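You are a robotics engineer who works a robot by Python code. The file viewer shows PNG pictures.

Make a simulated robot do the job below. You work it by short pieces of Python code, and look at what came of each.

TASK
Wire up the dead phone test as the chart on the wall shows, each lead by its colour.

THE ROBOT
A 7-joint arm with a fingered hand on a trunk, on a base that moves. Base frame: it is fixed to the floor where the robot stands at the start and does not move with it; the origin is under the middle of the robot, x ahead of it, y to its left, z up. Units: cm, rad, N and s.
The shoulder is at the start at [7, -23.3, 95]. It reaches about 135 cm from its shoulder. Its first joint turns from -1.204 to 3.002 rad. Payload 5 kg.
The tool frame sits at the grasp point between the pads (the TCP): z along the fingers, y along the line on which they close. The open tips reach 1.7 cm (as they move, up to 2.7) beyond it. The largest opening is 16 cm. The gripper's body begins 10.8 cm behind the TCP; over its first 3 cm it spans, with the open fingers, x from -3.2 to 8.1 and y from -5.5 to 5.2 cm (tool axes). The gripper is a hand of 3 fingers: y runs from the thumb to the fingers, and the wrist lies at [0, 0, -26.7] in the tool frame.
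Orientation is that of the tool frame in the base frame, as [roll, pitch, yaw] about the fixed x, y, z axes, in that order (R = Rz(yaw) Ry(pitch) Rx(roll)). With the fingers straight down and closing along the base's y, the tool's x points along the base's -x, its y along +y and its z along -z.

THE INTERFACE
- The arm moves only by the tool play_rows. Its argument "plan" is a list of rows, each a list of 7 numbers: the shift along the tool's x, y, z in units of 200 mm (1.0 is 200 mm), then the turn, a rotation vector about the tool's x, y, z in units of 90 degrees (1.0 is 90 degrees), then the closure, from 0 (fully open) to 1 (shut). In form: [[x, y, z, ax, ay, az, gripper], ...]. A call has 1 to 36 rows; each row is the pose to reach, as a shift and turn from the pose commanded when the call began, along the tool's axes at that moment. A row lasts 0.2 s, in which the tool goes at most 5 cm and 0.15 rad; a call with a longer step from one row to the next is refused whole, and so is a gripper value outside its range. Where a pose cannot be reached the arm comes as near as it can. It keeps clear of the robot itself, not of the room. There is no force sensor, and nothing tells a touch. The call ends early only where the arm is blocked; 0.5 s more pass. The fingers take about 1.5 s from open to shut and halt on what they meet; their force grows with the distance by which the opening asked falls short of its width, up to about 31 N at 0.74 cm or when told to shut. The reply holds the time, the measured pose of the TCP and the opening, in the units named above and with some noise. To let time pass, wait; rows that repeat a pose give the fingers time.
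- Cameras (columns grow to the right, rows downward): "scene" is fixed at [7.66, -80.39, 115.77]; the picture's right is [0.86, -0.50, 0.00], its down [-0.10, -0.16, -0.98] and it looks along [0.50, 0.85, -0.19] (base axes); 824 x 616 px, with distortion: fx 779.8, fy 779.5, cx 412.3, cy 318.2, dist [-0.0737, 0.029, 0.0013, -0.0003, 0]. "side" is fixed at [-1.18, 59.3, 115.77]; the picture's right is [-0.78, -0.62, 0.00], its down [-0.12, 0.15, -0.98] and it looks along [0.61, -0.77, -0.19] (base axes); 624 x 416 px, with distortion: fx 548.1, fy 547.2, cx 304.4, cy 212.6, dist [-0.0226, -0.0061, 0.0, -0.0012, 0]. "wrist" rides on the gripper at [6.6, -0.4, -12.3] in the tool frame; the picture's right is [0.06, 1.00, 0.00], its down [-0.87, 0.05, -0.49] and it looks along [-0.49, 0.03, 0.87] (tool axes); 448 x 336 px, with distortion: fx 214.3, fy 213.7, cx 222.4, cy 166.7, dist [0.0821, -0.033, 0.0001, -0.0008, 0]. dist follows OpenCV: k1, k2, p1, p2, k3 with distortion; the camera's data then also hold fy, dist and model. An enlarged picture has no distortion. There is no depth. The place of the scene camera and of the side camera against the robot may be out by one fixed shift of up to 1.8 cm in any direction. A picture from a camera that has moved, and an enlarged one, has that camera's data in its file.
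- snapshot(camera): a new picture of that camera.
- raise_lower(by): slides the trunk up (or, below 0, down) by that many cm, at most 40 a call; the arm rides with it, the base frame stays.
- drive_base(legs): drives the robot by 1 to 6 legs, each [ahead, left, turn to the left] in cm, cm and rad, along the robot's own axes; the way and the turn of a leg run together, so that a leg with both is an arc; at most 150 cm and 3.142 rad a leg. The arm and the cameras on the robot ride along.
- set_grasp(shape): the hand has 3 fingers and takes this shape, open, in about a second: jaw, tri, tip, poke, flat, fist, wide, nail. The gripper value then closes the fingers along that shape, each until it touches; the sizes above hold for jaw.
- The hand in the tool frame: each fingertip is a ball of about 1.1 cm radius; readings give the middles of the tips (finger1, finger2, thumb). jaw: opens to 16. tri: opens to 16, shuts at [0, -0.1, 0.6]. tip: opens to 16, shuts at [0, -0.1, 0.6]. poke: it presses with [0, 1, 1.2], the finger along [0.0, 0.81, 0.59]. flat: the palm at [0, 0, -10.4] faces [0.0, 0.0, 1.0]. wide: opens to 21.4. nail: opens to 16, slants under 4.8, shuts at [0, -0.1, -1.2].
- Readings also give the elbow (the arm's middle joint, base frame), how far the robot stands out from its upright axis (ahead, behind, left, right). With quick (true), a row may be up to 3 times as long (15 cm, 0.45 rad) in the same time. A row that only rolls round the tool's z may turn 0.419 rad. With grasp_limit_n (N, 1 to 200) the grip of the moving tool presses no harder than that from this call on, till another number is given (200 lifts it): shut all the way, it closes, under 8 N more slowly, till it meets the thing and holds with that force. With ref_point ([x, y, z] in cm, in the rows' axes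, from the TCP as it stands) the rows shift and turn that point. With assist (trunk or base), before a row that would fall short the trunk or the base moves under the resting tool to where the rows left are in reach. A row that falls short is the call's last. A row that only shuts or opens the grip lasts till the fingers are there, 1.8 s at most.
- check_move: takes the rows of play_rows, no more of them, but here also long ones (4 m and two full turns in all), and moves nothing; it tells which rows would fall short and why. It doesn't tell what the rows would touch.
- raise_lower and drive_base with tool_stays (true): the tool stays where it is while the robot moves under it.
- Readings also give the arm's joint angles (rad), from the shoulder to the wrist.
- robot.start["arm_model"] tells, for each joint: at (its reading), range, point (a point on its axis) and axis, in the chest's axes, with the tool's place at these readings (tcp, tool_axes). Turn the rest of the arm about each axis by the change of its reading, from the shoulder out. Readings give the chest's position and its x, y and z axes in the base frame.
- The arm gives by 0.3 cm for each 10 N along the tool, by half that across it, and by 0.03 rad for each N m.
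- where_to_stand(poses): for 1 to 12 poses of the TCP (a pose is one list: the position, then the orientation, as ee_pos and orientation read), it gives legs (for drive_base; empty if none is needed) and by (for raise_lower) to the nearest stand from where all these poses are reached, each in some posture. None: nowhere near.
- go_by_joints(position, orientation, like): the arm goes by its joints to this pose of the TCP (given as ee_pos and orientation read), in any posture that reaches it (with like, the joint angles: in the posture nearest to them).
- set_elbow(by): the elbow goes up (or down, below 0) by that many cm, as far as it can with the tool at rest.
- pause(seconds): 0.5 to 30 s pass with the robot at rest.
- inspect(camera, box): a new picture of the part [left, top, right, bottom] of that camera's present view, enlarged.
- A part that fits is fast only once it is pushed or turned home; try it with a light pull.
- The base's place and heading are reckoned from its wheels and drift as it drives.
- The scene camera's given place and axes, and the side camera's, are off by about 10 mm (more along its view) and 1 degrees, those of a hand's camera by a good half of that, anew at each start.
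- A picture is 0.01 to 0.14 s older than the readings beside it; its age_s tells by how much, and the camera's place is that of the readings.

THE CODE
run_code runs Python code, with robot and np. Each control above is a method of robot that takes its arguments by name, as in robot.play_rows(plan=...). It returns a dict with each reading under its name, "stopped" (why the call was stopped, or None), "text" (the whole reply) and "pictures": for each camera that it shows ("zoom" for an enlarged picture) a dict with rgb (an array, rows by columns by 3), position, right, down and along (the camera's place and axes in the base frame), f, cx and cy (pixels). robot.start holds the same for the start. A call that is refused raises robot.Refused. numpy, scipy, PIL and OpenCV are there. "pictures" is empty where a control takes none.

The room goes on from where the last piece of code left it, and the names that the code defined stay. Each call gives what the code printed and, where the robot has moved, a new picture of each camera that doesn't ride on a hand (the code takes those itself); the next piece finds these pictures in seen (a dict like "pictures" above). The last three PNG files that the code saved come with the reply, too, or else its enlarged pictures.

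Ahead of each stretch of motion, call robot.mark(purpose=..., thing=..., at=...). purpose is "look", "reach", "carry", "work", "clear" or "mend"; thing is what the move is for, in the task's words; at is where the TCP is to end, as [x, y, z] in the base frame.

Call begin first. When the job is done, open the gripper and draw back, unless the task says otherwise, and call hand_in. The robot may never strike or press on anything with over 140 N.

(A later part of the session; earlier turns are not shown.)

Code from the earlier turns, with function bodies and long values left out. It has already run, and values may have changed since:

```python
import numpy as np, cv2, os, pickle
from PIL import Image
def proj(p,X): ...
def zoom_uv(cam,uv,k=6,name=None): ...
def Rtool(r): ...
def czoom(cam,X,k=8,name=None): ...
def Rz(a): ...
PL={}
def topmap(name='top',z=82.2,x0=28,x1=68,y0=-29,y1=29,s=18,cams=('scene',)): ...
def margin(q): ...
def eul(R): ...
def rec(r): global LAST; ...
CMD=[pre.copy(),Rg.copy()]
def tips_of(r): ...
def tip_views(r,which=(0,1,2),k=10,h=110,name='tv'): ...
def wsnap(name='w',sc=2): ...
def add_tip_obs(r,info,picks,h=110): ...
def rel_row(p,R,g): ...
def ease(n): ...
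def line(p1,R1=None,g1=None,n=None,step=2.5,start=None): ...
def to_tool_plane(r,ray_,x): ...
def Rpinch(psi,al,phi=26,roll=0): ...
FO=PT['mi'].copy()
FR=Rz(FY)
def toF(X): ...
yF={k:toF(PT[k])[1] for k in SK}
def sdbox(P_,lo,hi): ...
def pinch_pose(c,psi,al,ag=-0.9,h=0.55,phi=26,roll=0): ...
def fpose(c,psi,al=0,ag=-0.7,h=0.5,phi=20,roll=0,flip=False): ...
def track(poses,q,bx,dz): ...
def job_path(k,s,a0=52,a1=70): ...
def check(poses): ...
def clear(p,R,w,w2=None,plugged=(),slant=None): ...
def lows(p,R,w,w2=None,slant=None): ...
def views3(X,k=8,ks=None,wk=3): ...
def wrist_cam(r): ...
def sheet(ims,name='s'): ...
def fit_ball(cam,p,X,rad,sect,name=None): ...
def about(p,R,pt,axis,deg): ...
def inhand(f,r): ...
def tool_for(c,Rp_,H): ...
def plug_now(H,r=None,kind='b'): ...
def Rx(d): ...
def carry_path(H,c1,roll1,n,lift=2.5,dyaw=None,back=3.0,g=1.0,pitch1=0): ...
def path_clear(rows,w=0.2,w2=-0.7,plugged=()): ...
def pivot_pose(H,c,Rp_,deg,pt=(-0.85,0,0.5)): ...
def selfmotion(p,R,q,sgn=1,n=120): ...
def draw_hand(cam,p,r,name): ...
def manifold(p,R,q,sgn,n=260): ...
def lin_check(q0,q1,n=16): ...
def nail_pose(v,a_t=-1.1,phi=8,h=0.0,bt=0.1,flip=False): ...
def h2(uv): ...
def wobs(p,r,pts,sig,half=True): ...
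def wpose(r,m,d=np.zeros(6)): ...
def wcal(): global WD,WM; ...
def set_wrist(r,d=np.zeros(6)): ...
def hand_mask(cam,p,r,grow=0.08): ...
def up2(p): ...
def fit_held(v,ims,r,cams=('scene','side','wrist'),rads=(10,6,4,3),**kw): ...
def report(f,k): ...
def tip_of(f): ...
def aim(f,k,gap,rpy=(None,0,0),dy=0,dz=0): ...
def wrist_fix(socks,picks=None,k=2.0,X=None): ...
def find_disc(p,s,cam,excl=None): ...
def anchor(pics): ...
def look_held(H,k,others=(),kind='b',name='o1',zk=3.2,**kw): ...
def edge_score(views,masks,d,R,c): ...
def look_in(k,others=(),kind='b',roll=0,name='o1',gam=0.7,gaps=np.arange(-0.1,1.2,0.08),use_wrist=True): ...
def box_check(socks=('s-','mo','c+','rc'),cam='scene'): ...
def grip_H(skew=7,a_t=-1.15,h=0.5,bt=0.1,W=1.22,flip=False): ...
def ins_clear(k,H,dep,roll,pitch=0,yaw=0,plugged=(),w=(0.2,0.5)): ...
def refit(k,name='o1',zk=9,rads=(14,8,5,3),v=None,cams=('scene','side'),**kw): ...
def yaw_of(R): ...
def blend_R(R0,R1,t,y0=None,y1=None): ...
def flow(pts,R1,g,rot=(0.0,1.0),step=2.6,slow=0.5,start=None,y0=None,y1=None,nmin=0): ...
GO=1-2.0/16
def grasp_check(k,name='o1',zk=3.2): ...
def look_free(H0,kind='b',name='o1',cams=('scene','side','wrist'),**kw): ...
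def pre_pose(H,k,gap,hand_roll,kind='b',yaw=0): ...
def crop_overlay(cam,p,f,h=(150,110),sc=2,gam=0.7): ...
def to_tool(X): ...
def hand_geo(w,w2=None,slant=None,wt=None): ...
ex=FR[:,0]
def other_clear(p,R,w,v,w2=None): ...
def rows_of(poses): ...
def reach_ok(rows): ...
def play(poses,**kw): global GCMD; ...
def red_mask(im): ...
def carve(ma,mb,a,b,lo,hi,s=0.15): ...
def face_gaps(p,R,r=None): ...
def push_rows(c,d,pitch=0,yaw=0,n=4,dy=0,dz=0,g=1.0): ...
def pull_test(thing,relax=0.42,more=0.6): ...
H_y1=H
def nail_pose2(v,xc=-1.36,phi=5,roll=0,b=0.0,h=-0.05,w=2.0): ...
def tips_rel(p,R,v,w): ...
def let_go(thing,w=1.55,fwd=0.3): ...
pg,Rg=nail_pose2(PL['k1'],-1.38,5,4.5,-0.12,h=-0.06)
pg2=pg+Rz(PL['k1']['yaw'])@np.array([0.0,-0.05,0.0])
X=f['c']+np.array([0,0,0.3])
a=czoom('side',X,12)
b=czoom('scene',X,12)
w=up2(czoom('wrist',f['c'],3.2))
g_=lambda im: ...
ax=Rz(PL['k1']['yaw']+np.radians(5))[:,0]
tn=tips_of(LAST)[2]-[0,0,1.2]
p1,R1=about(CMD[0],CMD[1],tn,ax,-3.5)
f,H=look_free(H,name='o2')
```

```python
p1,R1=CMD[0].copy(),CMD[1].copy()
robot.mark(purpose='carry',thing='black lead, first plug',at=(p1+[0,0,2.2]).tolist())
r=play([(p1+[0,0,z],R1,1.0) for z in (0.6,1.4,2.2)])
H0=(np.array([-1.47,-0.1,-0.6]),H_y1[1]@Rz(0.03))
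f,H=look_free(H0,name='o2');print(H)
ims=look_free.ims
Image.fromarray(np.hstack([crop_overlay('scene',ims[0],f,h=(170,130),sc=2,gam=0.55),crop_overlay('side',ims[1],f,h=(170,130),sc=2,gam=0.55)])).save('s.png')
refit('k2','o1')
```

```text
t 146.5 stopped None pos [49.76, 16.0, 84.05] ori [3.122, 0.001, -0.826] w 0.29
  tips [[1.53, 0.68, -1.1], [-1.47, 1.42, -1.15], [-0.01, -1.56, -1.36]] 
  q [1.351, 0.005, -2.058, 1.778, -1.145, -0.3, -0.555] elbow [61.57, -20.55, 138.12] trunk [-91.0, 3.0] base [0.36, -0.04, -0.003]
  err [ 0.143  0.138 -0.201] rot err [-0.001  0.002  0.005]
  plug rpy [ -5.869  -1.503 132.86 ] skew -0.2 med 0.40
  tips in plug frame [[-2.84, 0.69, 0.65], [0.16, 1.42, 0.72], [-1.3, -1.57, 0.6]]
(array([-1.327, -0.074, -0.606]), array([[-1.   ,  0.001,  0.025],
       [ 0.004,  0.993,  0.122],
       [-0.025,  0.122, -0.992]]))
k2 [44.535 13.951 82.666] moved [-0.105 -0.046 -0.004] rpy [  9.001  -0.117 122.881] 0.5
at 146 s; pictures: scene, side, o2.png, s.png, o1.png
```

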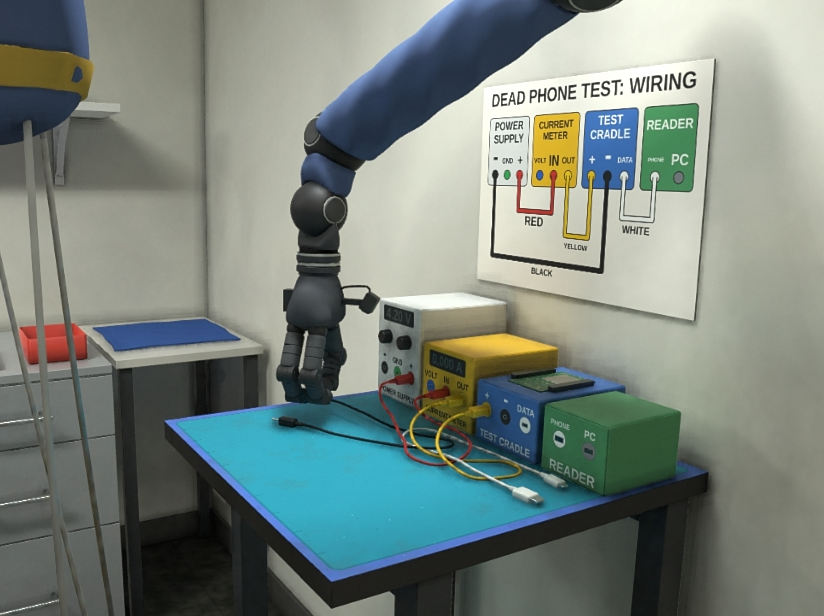

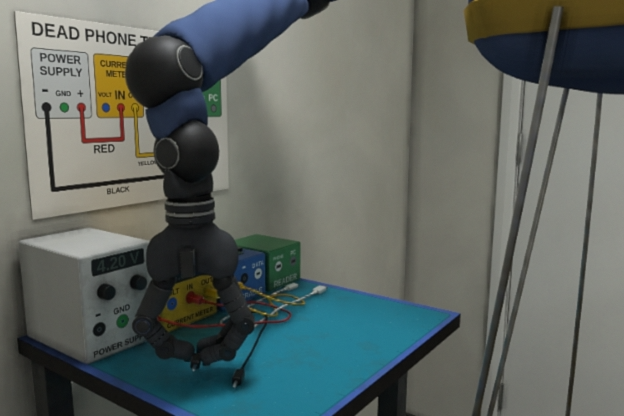

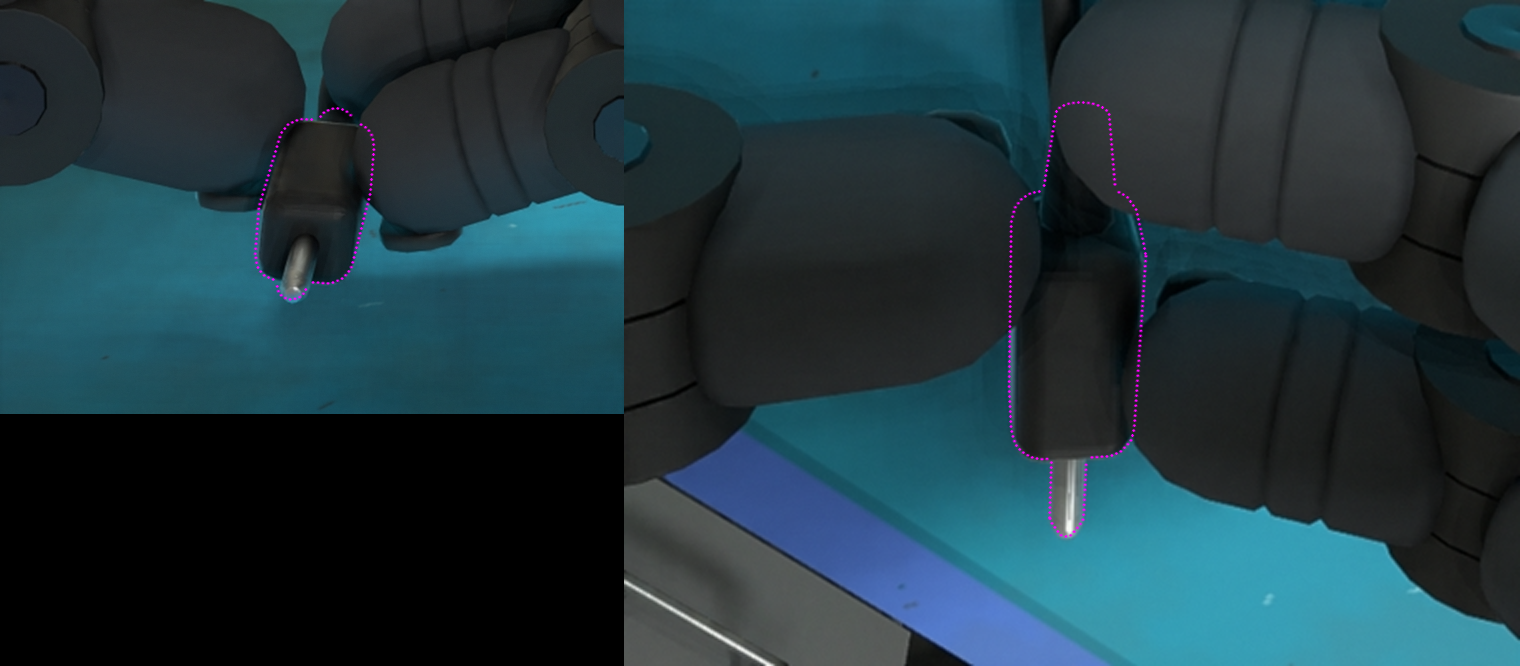

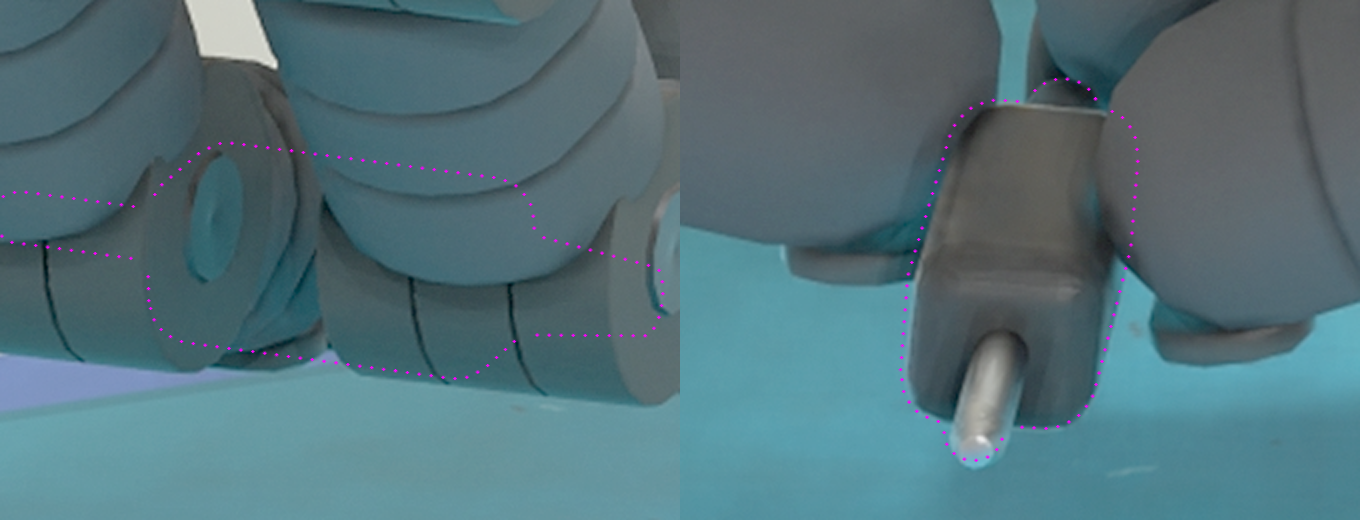

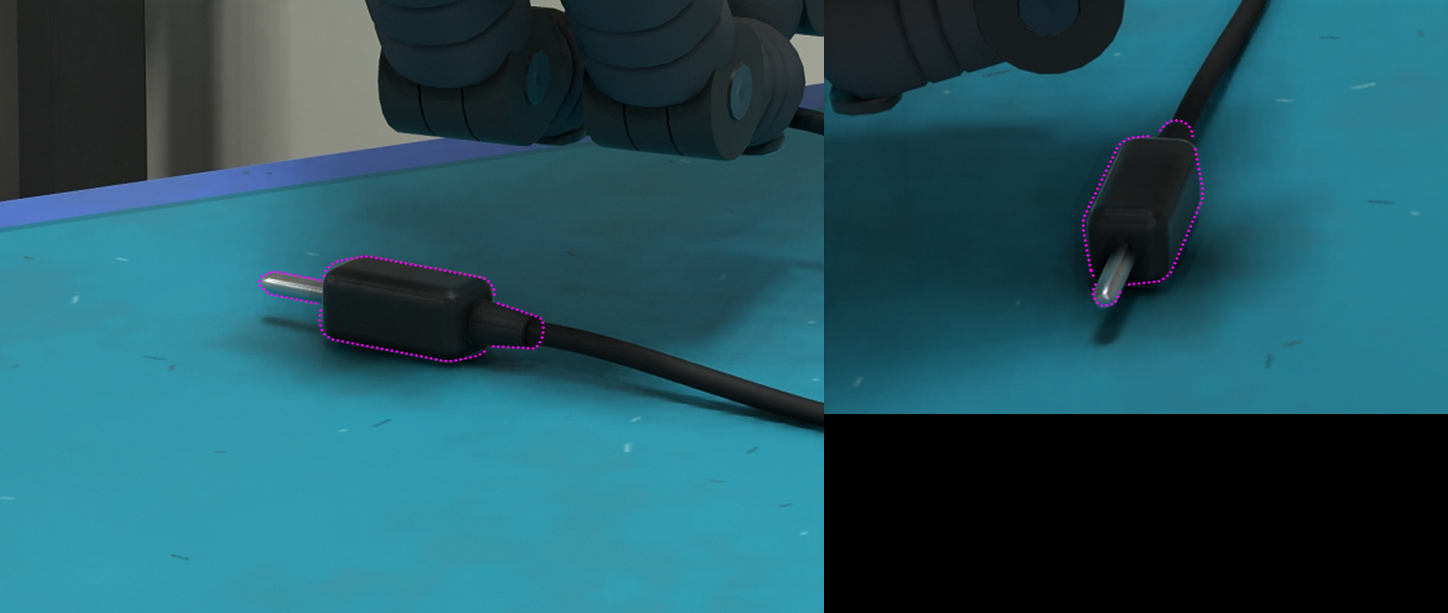

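```python
H=(np.array([-1.38,-0.08,-0.58]),H[1])
pp,Rr=pre_pose(H,'s-',0.6,1.0)
rows=flow([CMD[0]+np.array([0.3,1,2.2]),np.array([52.5,20,87.3]),pp+np.array([-2.5,0,0.6]),pp],Rr,1.0,rot=(0.0,0.92),step=3.0)
print(len(rows),pp,path_clear(rows,0.7,-0.6,('s+',)),min(lows(p,R,0.9)[0][1] for p,R,g in rows))
if reach_ok(rows):
    robot.mark(purpose='carry',thing='black lead, first plug to supply −',at=pp.tolist())
    r=play(rows)
    f=look_held(H,'s-',['sg']);print(((tips_of(LAST)-f['c'])@f['R']).round(2))
```

```text
21 [58.701 21.364 85.975] ({}, np.float64(0.8291507821724706), np.float64(0.1413873774609919)) 2.26
t 151.0 stopped None pos [58.63, 21.52, 85.86] ori [3.125, -0.026, -3.11] w 0.29
  tips [[1.53, 0.68, -1.1], [-1.47, 1.42, -1.15], [-0.01, -1.56, -1.36]] 
  q [1.306, -0.009, -1.892, 1.555, -1.234, -0.237, 1.529] elbow [60.82, -19.13, 135.92] trunk [-91.0, 3.0] base [0.36, -0.04, -0.003]
  err [-0.071  0.156 -0.115] rot err [-0.001  0.001 -0.002]
  wrist anchored on 2 by [ 0.076 -0.065  0.106 -0.002 -0.     0.001] cost 3.4
tip rel socket [-0.534  0.105 -0.142] rpy [-6.162  1.398  0.447] med 0.6025561475436163 163
  moved from prediction [ 0.058 -0.005 -0.066] [-0.133  1.287  0.697]
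[[-3.03  0.8   0.58]
 [-0.02  1.49  0.72]
 [-1.52 -1.47  0.56]]
at 151 s; pictures: scene, side, o1.png
```

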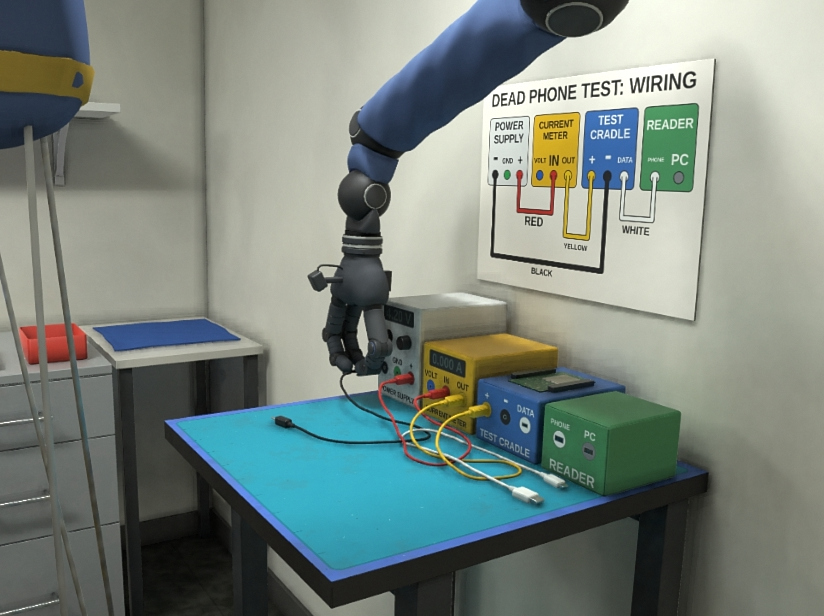

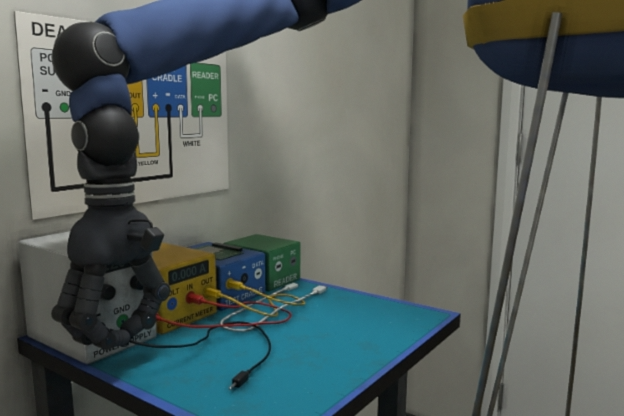

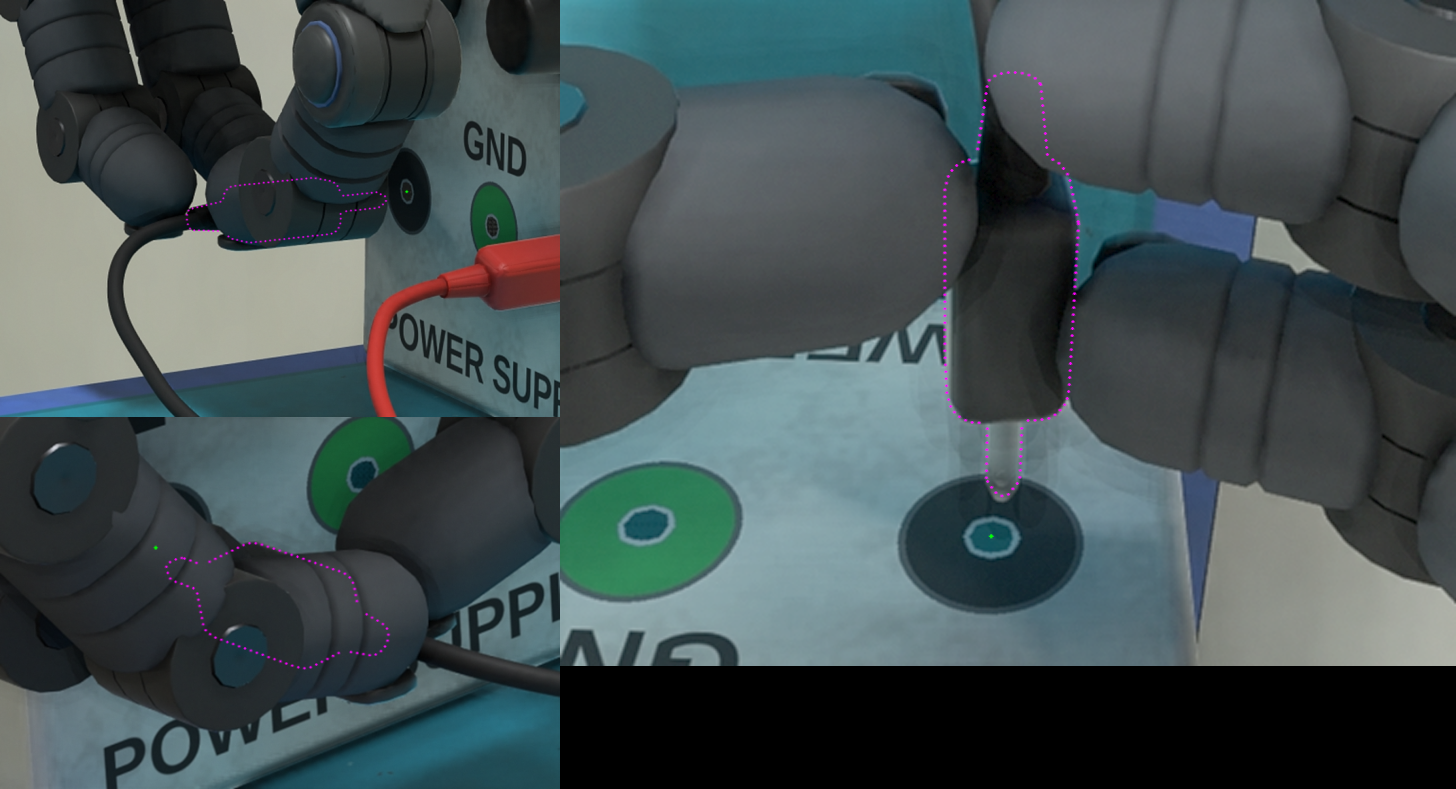

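```python
a,b,wz=look_held.pics
A=crop_overlay('scene',a,f,h=(190,90),sc=3,gam=0.55);B=crop_overlay('side',b,f,h=(190,110),sc=3,gam=0.55)
Image.fromarray(np.vstack([A,B])).save('s.png')
Hn=inhand(f,LAST);print(Hn)
for pit,yw in((0,0),(-1.5,-1),(-2.5,-1.5)):
    p,R=aim(f,'s-',-1.42,(None,pit,yw));print(pit,yw,clear(p,R,0.65,-0.6,('s+',)))
```

```text
(array([-1.51 , -0.151, -0.625]), array([[-1.   ,  0.013,  0.003],
       [ 0.013,  0.992,  0.124],
       [-0.001,  0.124, -0.992]]))
0 0 {'supply': (0.12, 'f2drum'), 'knob2': (0.23, 'tdrum')}
-1.5 -1 {'supply': (0.13, 'f2d'), 'knob2': (0.46, 'tdrum')}
-2.5 -1.5 {'supply': (0.13, 'f2d'), 'knob2': (0.6, 'tdrum')}
at 151 s; pictures: s.png
```

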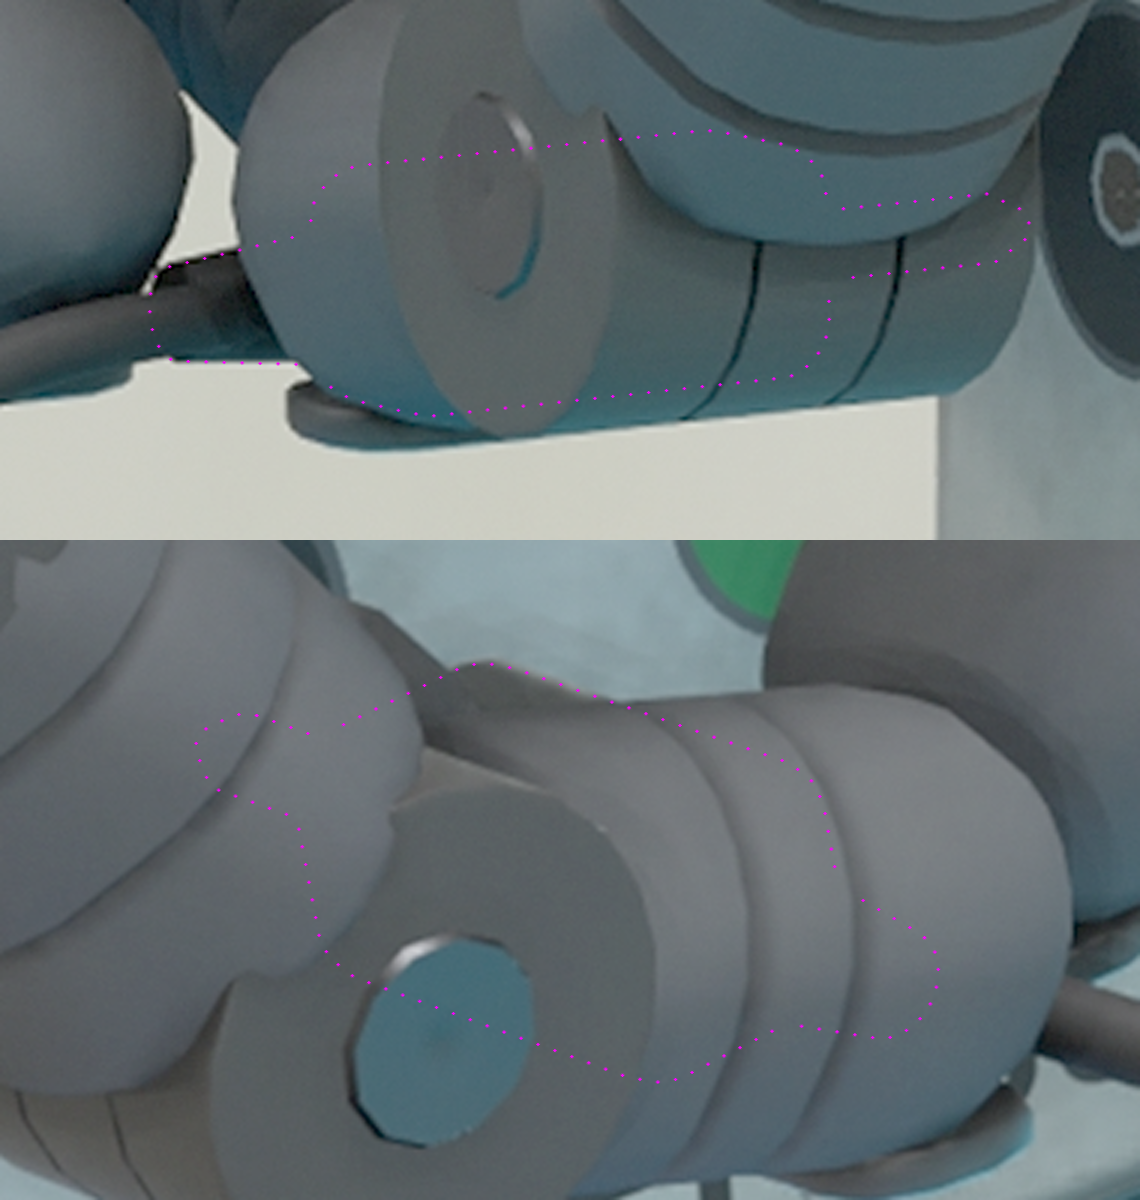

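```python
t=(None,-0.4,-0.3)
rows=[aim(f,'s-',g_,t)+(1.0,) for g_ in (0.35,0.12)]
robot.mark(purpose='carry',thing='black lead, first plug to supply −',at=rows[-1][0].tolist())
H=inhand(f,LAST);r=play(rows)
f=look_held(H,'s-',['sg']);print(((tips_of(LAST)-f['c'])@f['R']).round(2))
```

```text
t 151.8 stopped None pos [59.3, 21.46, 85.92] ori [3.121, 0.005, -3.12] w 0.29
  tips [[1.53, 0.68, -1.1], [-1.47, 1.42, -1.15], [-0.01, -1.56, -1.36]] 
  q [1.307, -0.009, -1.897, 1.562, -1.227, -0.269, 1.545] elbow [61.11, -19.18, 136.15] trunk [-91.0, 3.0] base [0.36, -0.04, -0.003]
  err [ 0.169  0.131 -0.067] rot err [0.003 0.001 0.001]
  wrist anchored on 2 by [-0.12  -0.083 -0.036 -0.001  0.     0.001] cost 3.25
tip rel socket [-0.079 -0.038 -0.074] rpy [-1.722 -0.318 -0.421] med 0.4509794282546693 144
  moved from prediction [-0.069  0.079 -0.083] [ 4.233  0.083 -0.289]
[[-2.84  0.83  0.64]
 [ 0.16  1.54  0.72]
 [-1.32 -1.43  0.78]]
at 152 s; pictures: scene, side, o1.png
```

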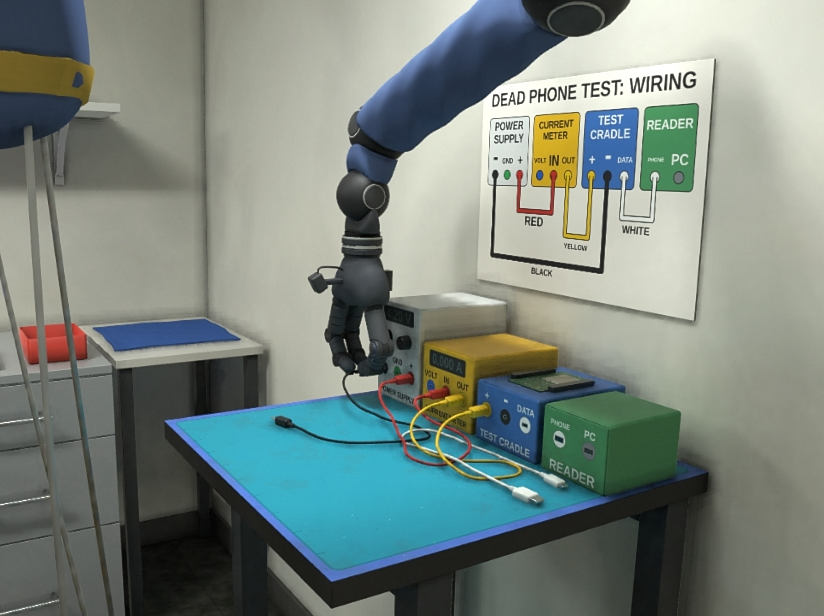

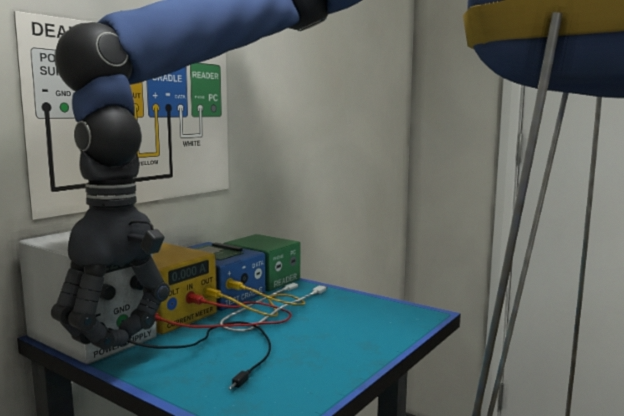

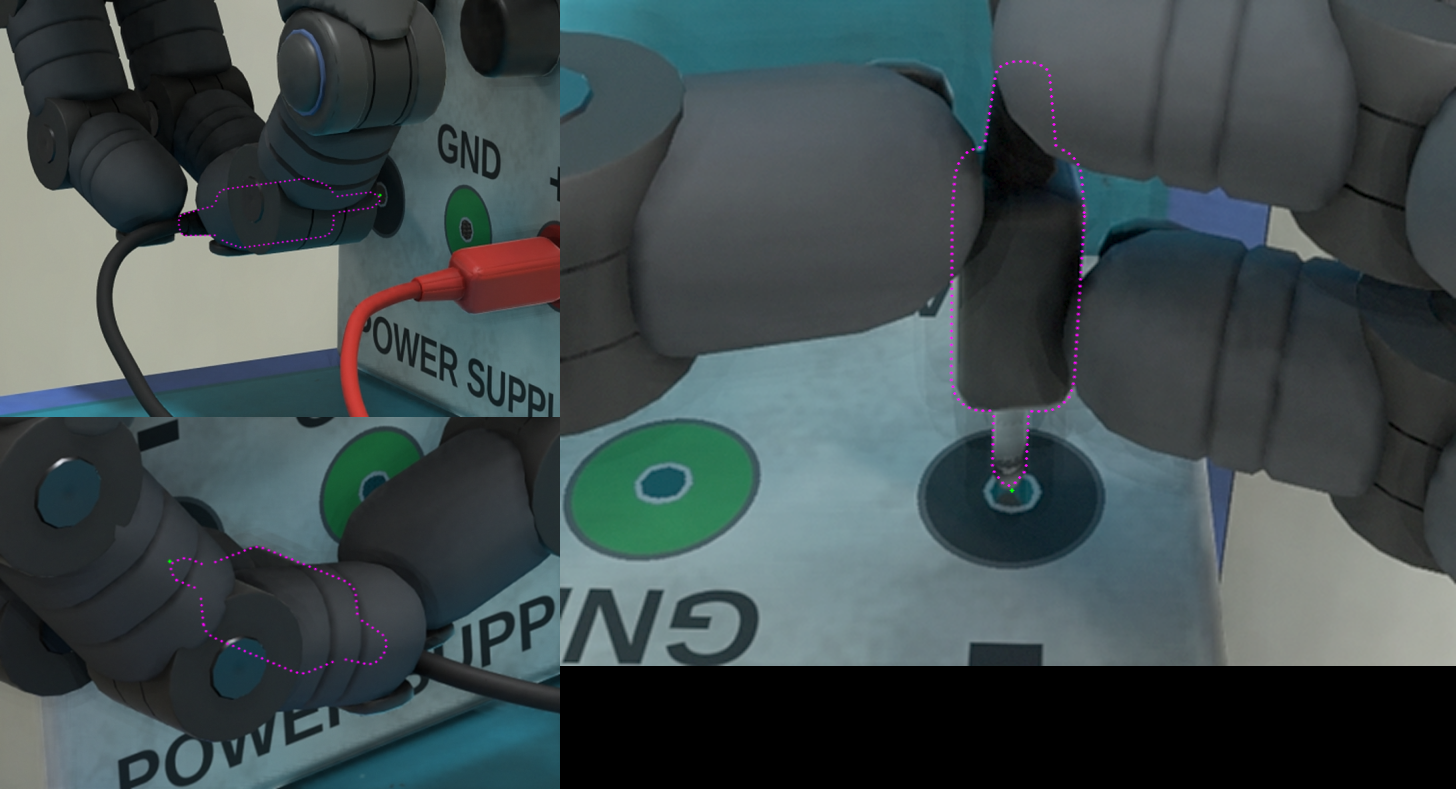

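```python
rows=[aim(f,'s-',g_,t,dy=-0.02,dz=-0.01)+(1.0,) for g_ in (-0.05,-0.3,-0.6,-0.85)]
robot.mark(purpose='work',thing='black lead, first plug into supply −',at=rows[-1][0].tolist())
r=play(rows)
fi=look_in('s-',['sg'],roll=-5,gam=0.55);print(((tips_of(LAST)-fi['c'])@fi['R']).round(2));print(clear(np.array(LAST['ee_pos']),Rtool(LAST),0.65,-0.6))
K2=FO+FR@np.array([-1.2,yF['sg']-2.6,5.13]);sheet([czoom('scene',K2+[0,2,2],6),czoom('side',K2+[0,2,2],6),zoom_uv('wrist',proj(wrist_cam(LAST),K2)[0],2)],'s')
```

```text
t 153.0 stopped None pos [59.99, 21.53, 86.08] ori [3.121, 0.006, -3.12] w 0.28
  tips [[1.53, 0.68, -1.1], [-1.47, 1.42, -1.15], [-0.01, -1.56, -1.36]] 
  q [1.309, -0.01, -1.894, 1.545, -1.227, -0.262, 1.527] elbow [61.02, -19.2, 136.24] trunk [-91.0, 3.0] base [0.36, -0.04, -0.003]
  err [-0.07   0.157  0.035] rot err [ 0.003  0.002 -0.001]
  wrist anchored on 2 by [-0.006 -0.043 -0.052 -0.001  0.     0.001] cost 1.71
  best starts [(np.float64(10.9), np.float64(0.7), 0, -2), (np.float64(10.3), np.float64(0.78), 0, -2), (np.float64(9.2), np.float64(0.62), -2.5, -2), (np.float64(8.9), np.float64(0.7), -2.5, -2)]
  gap between body and face 0.65 centre [-1.954  0.051 -0.037] rpy [-7.446  1.09  -0.782] 0.36
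[[-2.99  0.71  0.74]
 [ 0.01  1.42  0.98]
 [-1.45 -1.55  0.7 ]]
{'supply': (0.75, 'f2drum'), 'knob2': (0.96, 'tdrum')}
at 153 s; pictures: scene, side, o1.png, s.png
```

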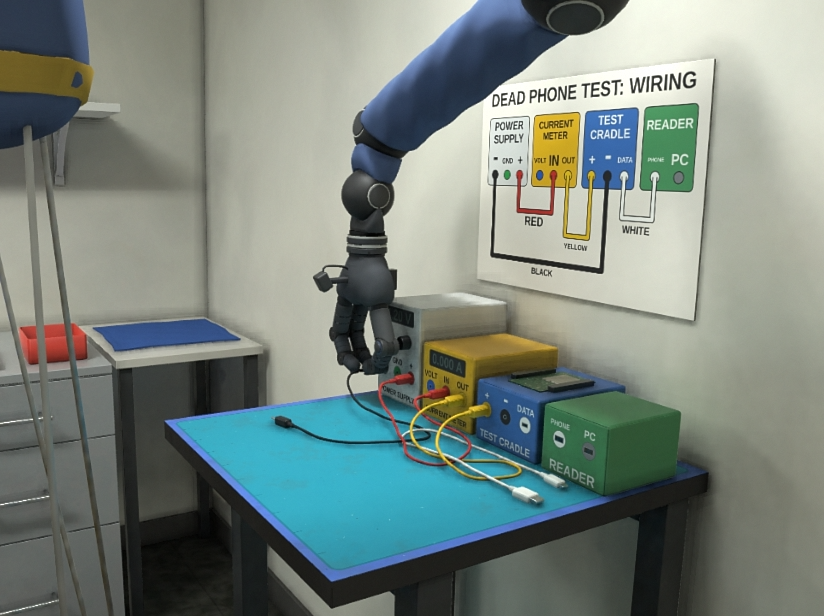

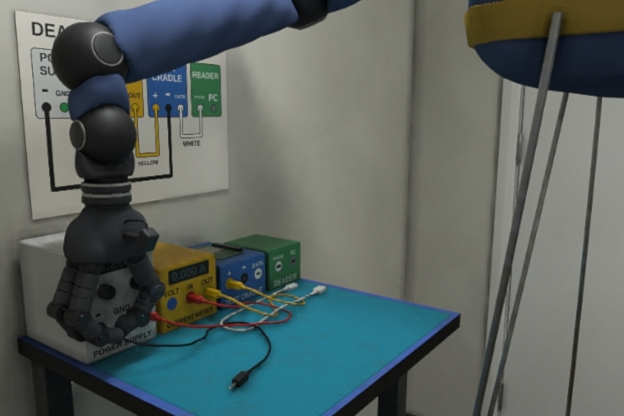

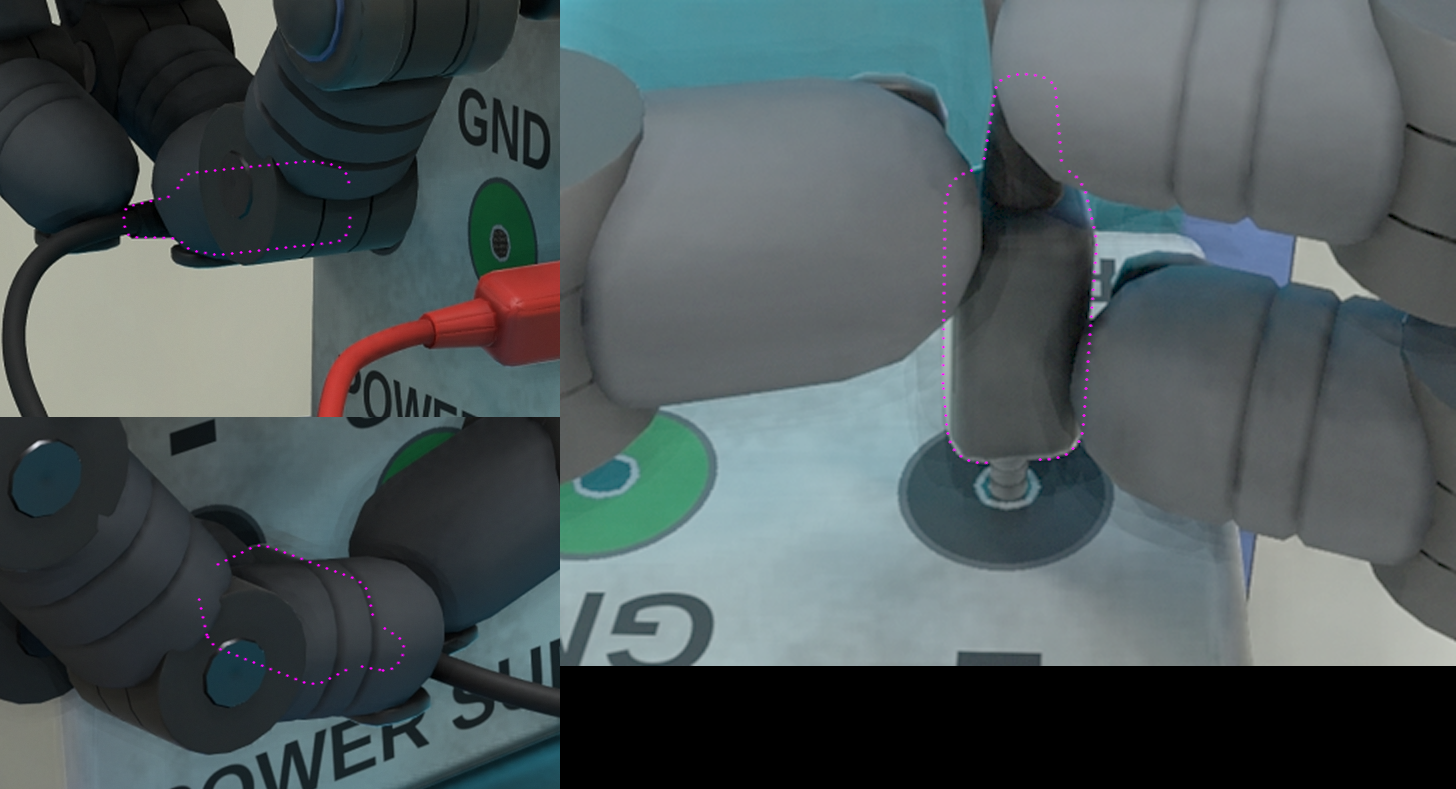

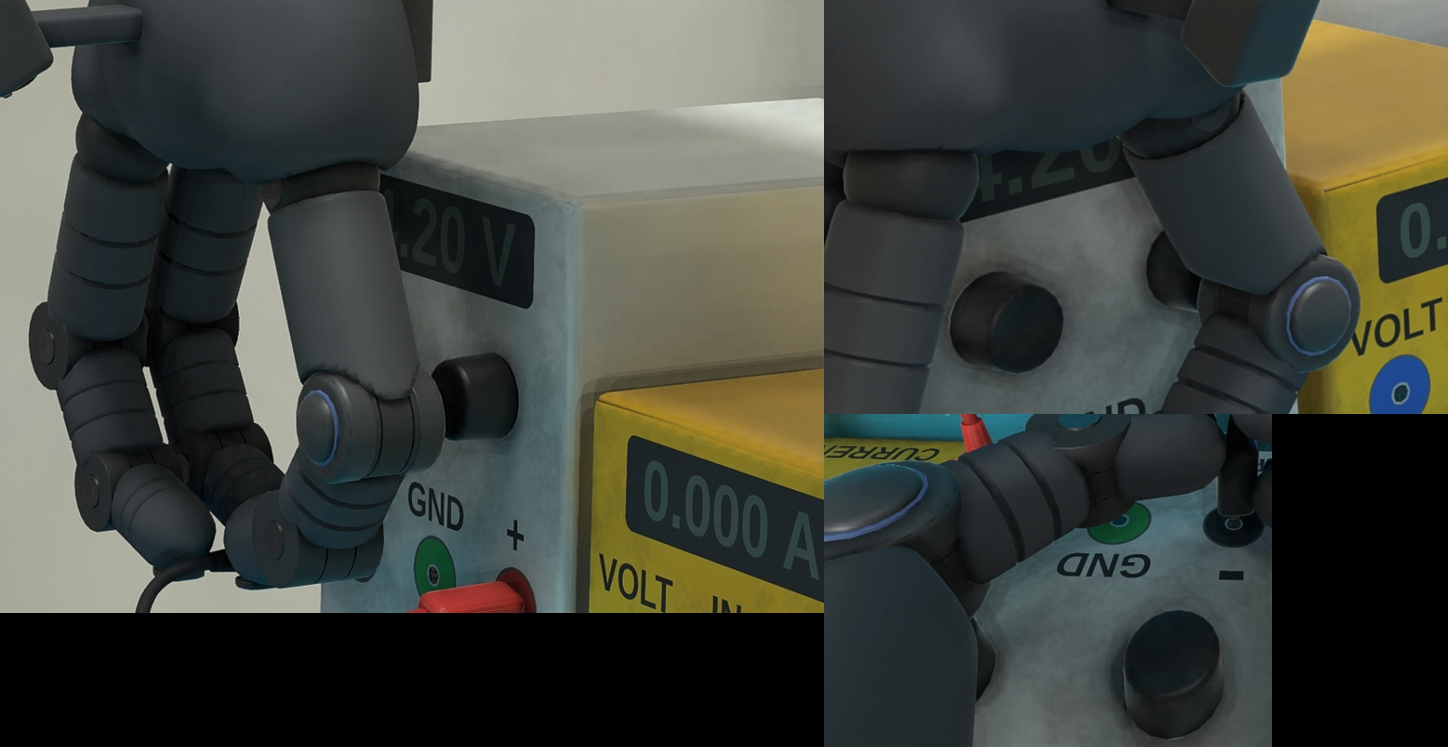

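```python
rows=push_rows(fi['c']+ex*0.5,1.08,pitch=-2.4,yaw=-0.4,dy=-0.04)
robot.mark(purpose='work',thing='black lead, press plug home in supply −',at=rows[-1][0].tolist())
r=play(rows,grasp_limit_n=10)
fi=look_in('s-',['sg'],roll=-6,gam=0.55);print(((tips_of(LAST)-fi['c'])@fi['R']).round(2));print(clear(np.array(LAST['ee_pos']),Rtool(LAST),0.65,-0.6))
sheet([czoom('scene',K2+[0,2,2],6),czoom('side',K2+[0,2,2],6),zoom_uv('wrist',proj(wrist_cam(LAST),K2)[0],2)],'s');box_check(('sg','c-','rc'))
```

```text
t 154.0 stopped None pos [60.78, 21.61, 85.96] ori [3.122, 0.054, -3.122] w 0.2
  tips [[1.55, 0.5, -1.07], [-1.47, 1.42, -1.15], [-0.01, -1.56, -1.36]] 
  q [1.314, -0.012, -1.904, 1.553, -1.216, -0.309, 1.543] elbow [60.88, -19.19, 136.7] trunk [-91.0, 3.0] base [0.35, -0.04, -0.003]
  err [-0.38   0.224 -0.007] rot err [ 0.001 -0.005  0.004]
  wrist anchored on 1 by [ 0.005 -0.124  0.003  0.    -0.    -0.   ] cost 1.23
  best starts [(np.float64(11.7), np.float64(0.06), 0, 0), (np.float64(11.1), np.float64(-0.02), -2.5, 0), (np.float64(10.9), np.float64(-0.02), 0, 0), (np.float64(10.3), np.float64(0.06), -2.5, 0)]
  gap between body and face -0.02 centre [-1.28   0.012 -0.045] rpy [-5.954 -0.332  0.163] 0.31
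[[-2.91  0.71  0.57]
 [ 0.12  1.54  0.91]
 [-1.41 -1.41  0.68]]
{'supply': (0.09, 'f2d'), 'knob2': (0.45, 'tp')}
   sg [0.2 0.2]   c- [-0.3  1.1]   rc [-0.7  0.4]
at 154 s; pictures: scene, side, o1.png, s.png
```

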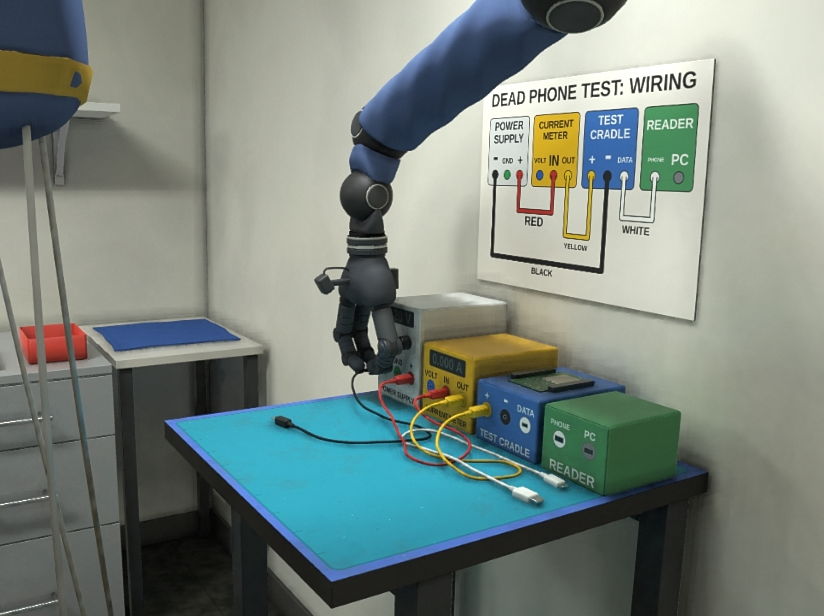

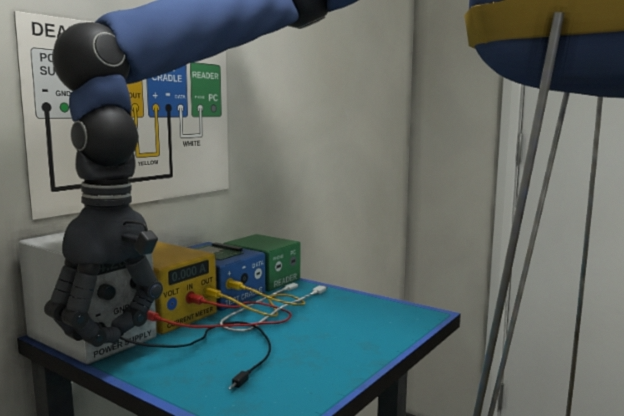

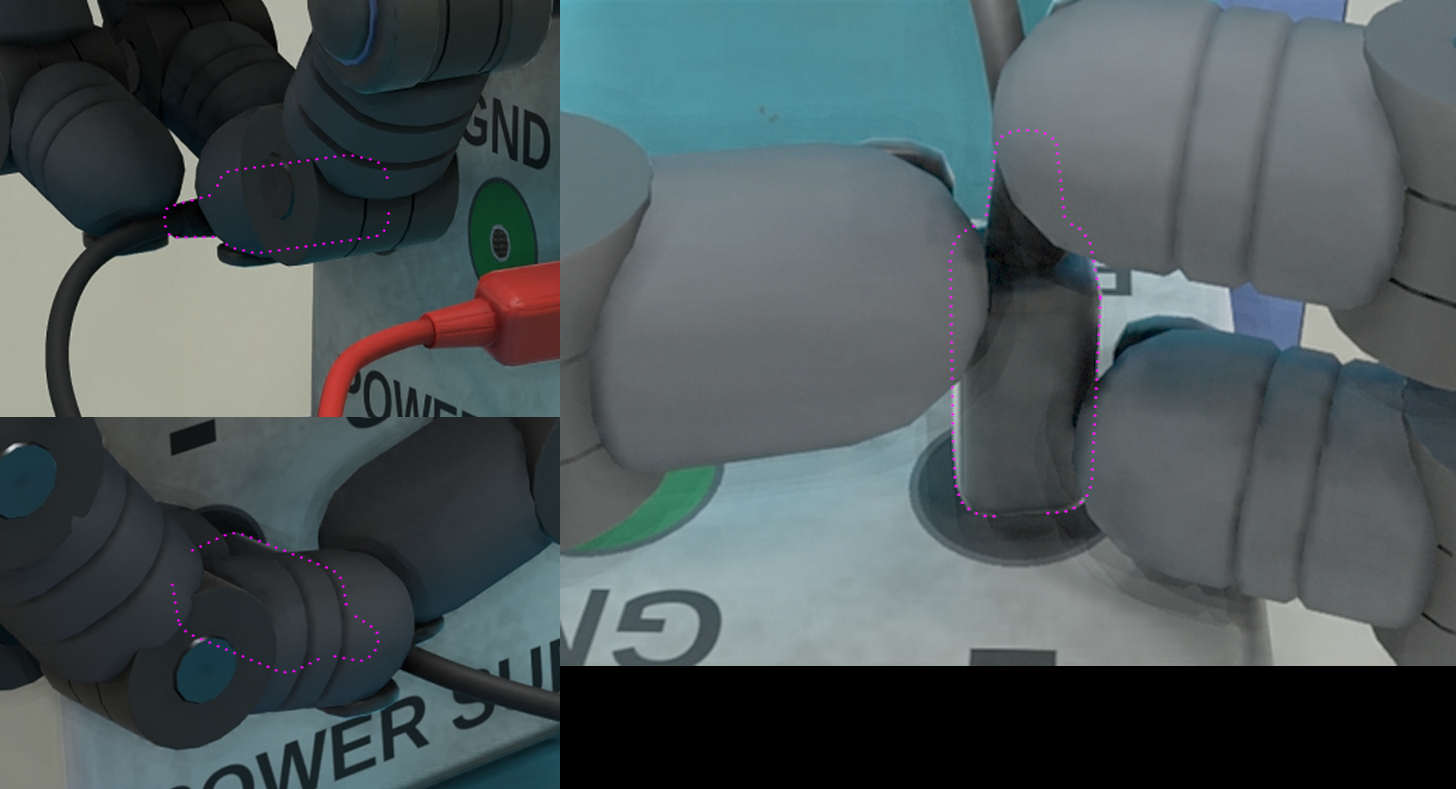

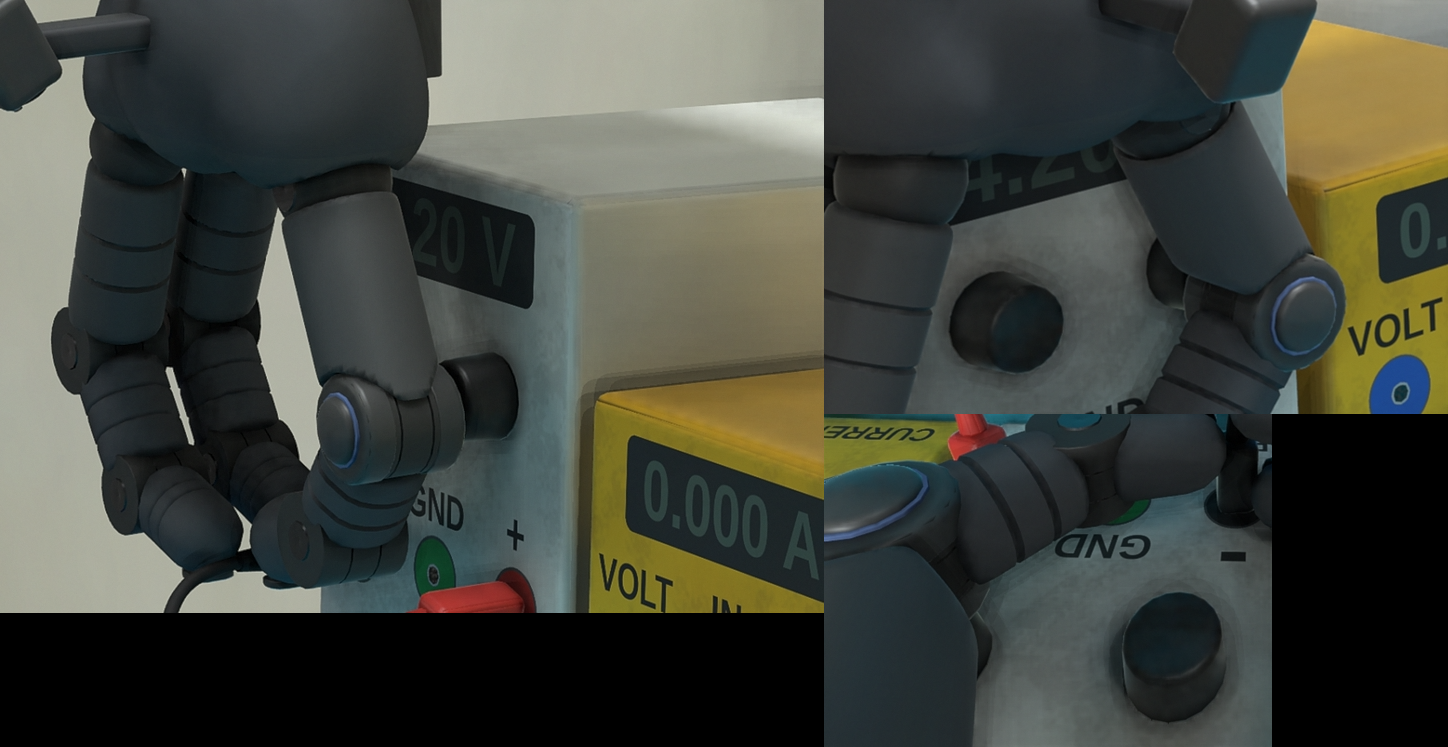

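```python
r=pull_test('black lead, light pull on plug in supply −',0.42,0.55)
fi=look_in('s-',['sg'],roll=-6,gam=0.55);print(((tips_of(LAST)-fi['c'])@fi['R']).round(2))
a=czoom('scene',PL['k2']['c'],9);b=czoom('side',PL['k2']['c'],9);sheet([a,b,np.zeros((1,1,3),np.uint8)],'s');topmap('top')
```

```text
t 155.2 stopped None pos [60.49, 21.51, 85.89] ori [3.123, 0.056, -3.124] w 0.19
  tips [[1.46, 0.66, -1.07], [-1.5, 1.44, -1.1], [-0.01, -1.56, -1.36]] 
  q [1.311, -0.009, -1.902, 1.569, -1.222, -0.321, 1.555] elbow [60.78, -19.3, 136.29] trunk [-91.0, 3.0] base [0.37, -0.04, -0.003]
  err [ 0.299  0.16  -0.077] rot err [ 0.    -0.007  0.002]
  wrist anchored on 1 by [ 0.008 -0.106  0.006  0.    -0.    -0.   ] cost 0.9
  best starts [(np.float64(11.0), np.float64(0.06), -2.5, 0), (np.float64(11.0), np.float64(-0.02), -2.5, 0), (np.float64(10.6), np.float64(0.06), 0, 0), (np.float64(10.4), np.float64(0.06), -2.5, -2)]
  gap between body and face -0.07 centre [-1.234 -0.015 -0.118] rpy [-7.221 -0.656  0.711] 0.49
[[-3.15  0.82  0.63]
 [-0.17  1.48  0.89]
 [-1.76 -1.47  0.66]]
at 155 s; pictures: scene, side, o1.png, s.png, top.png
```

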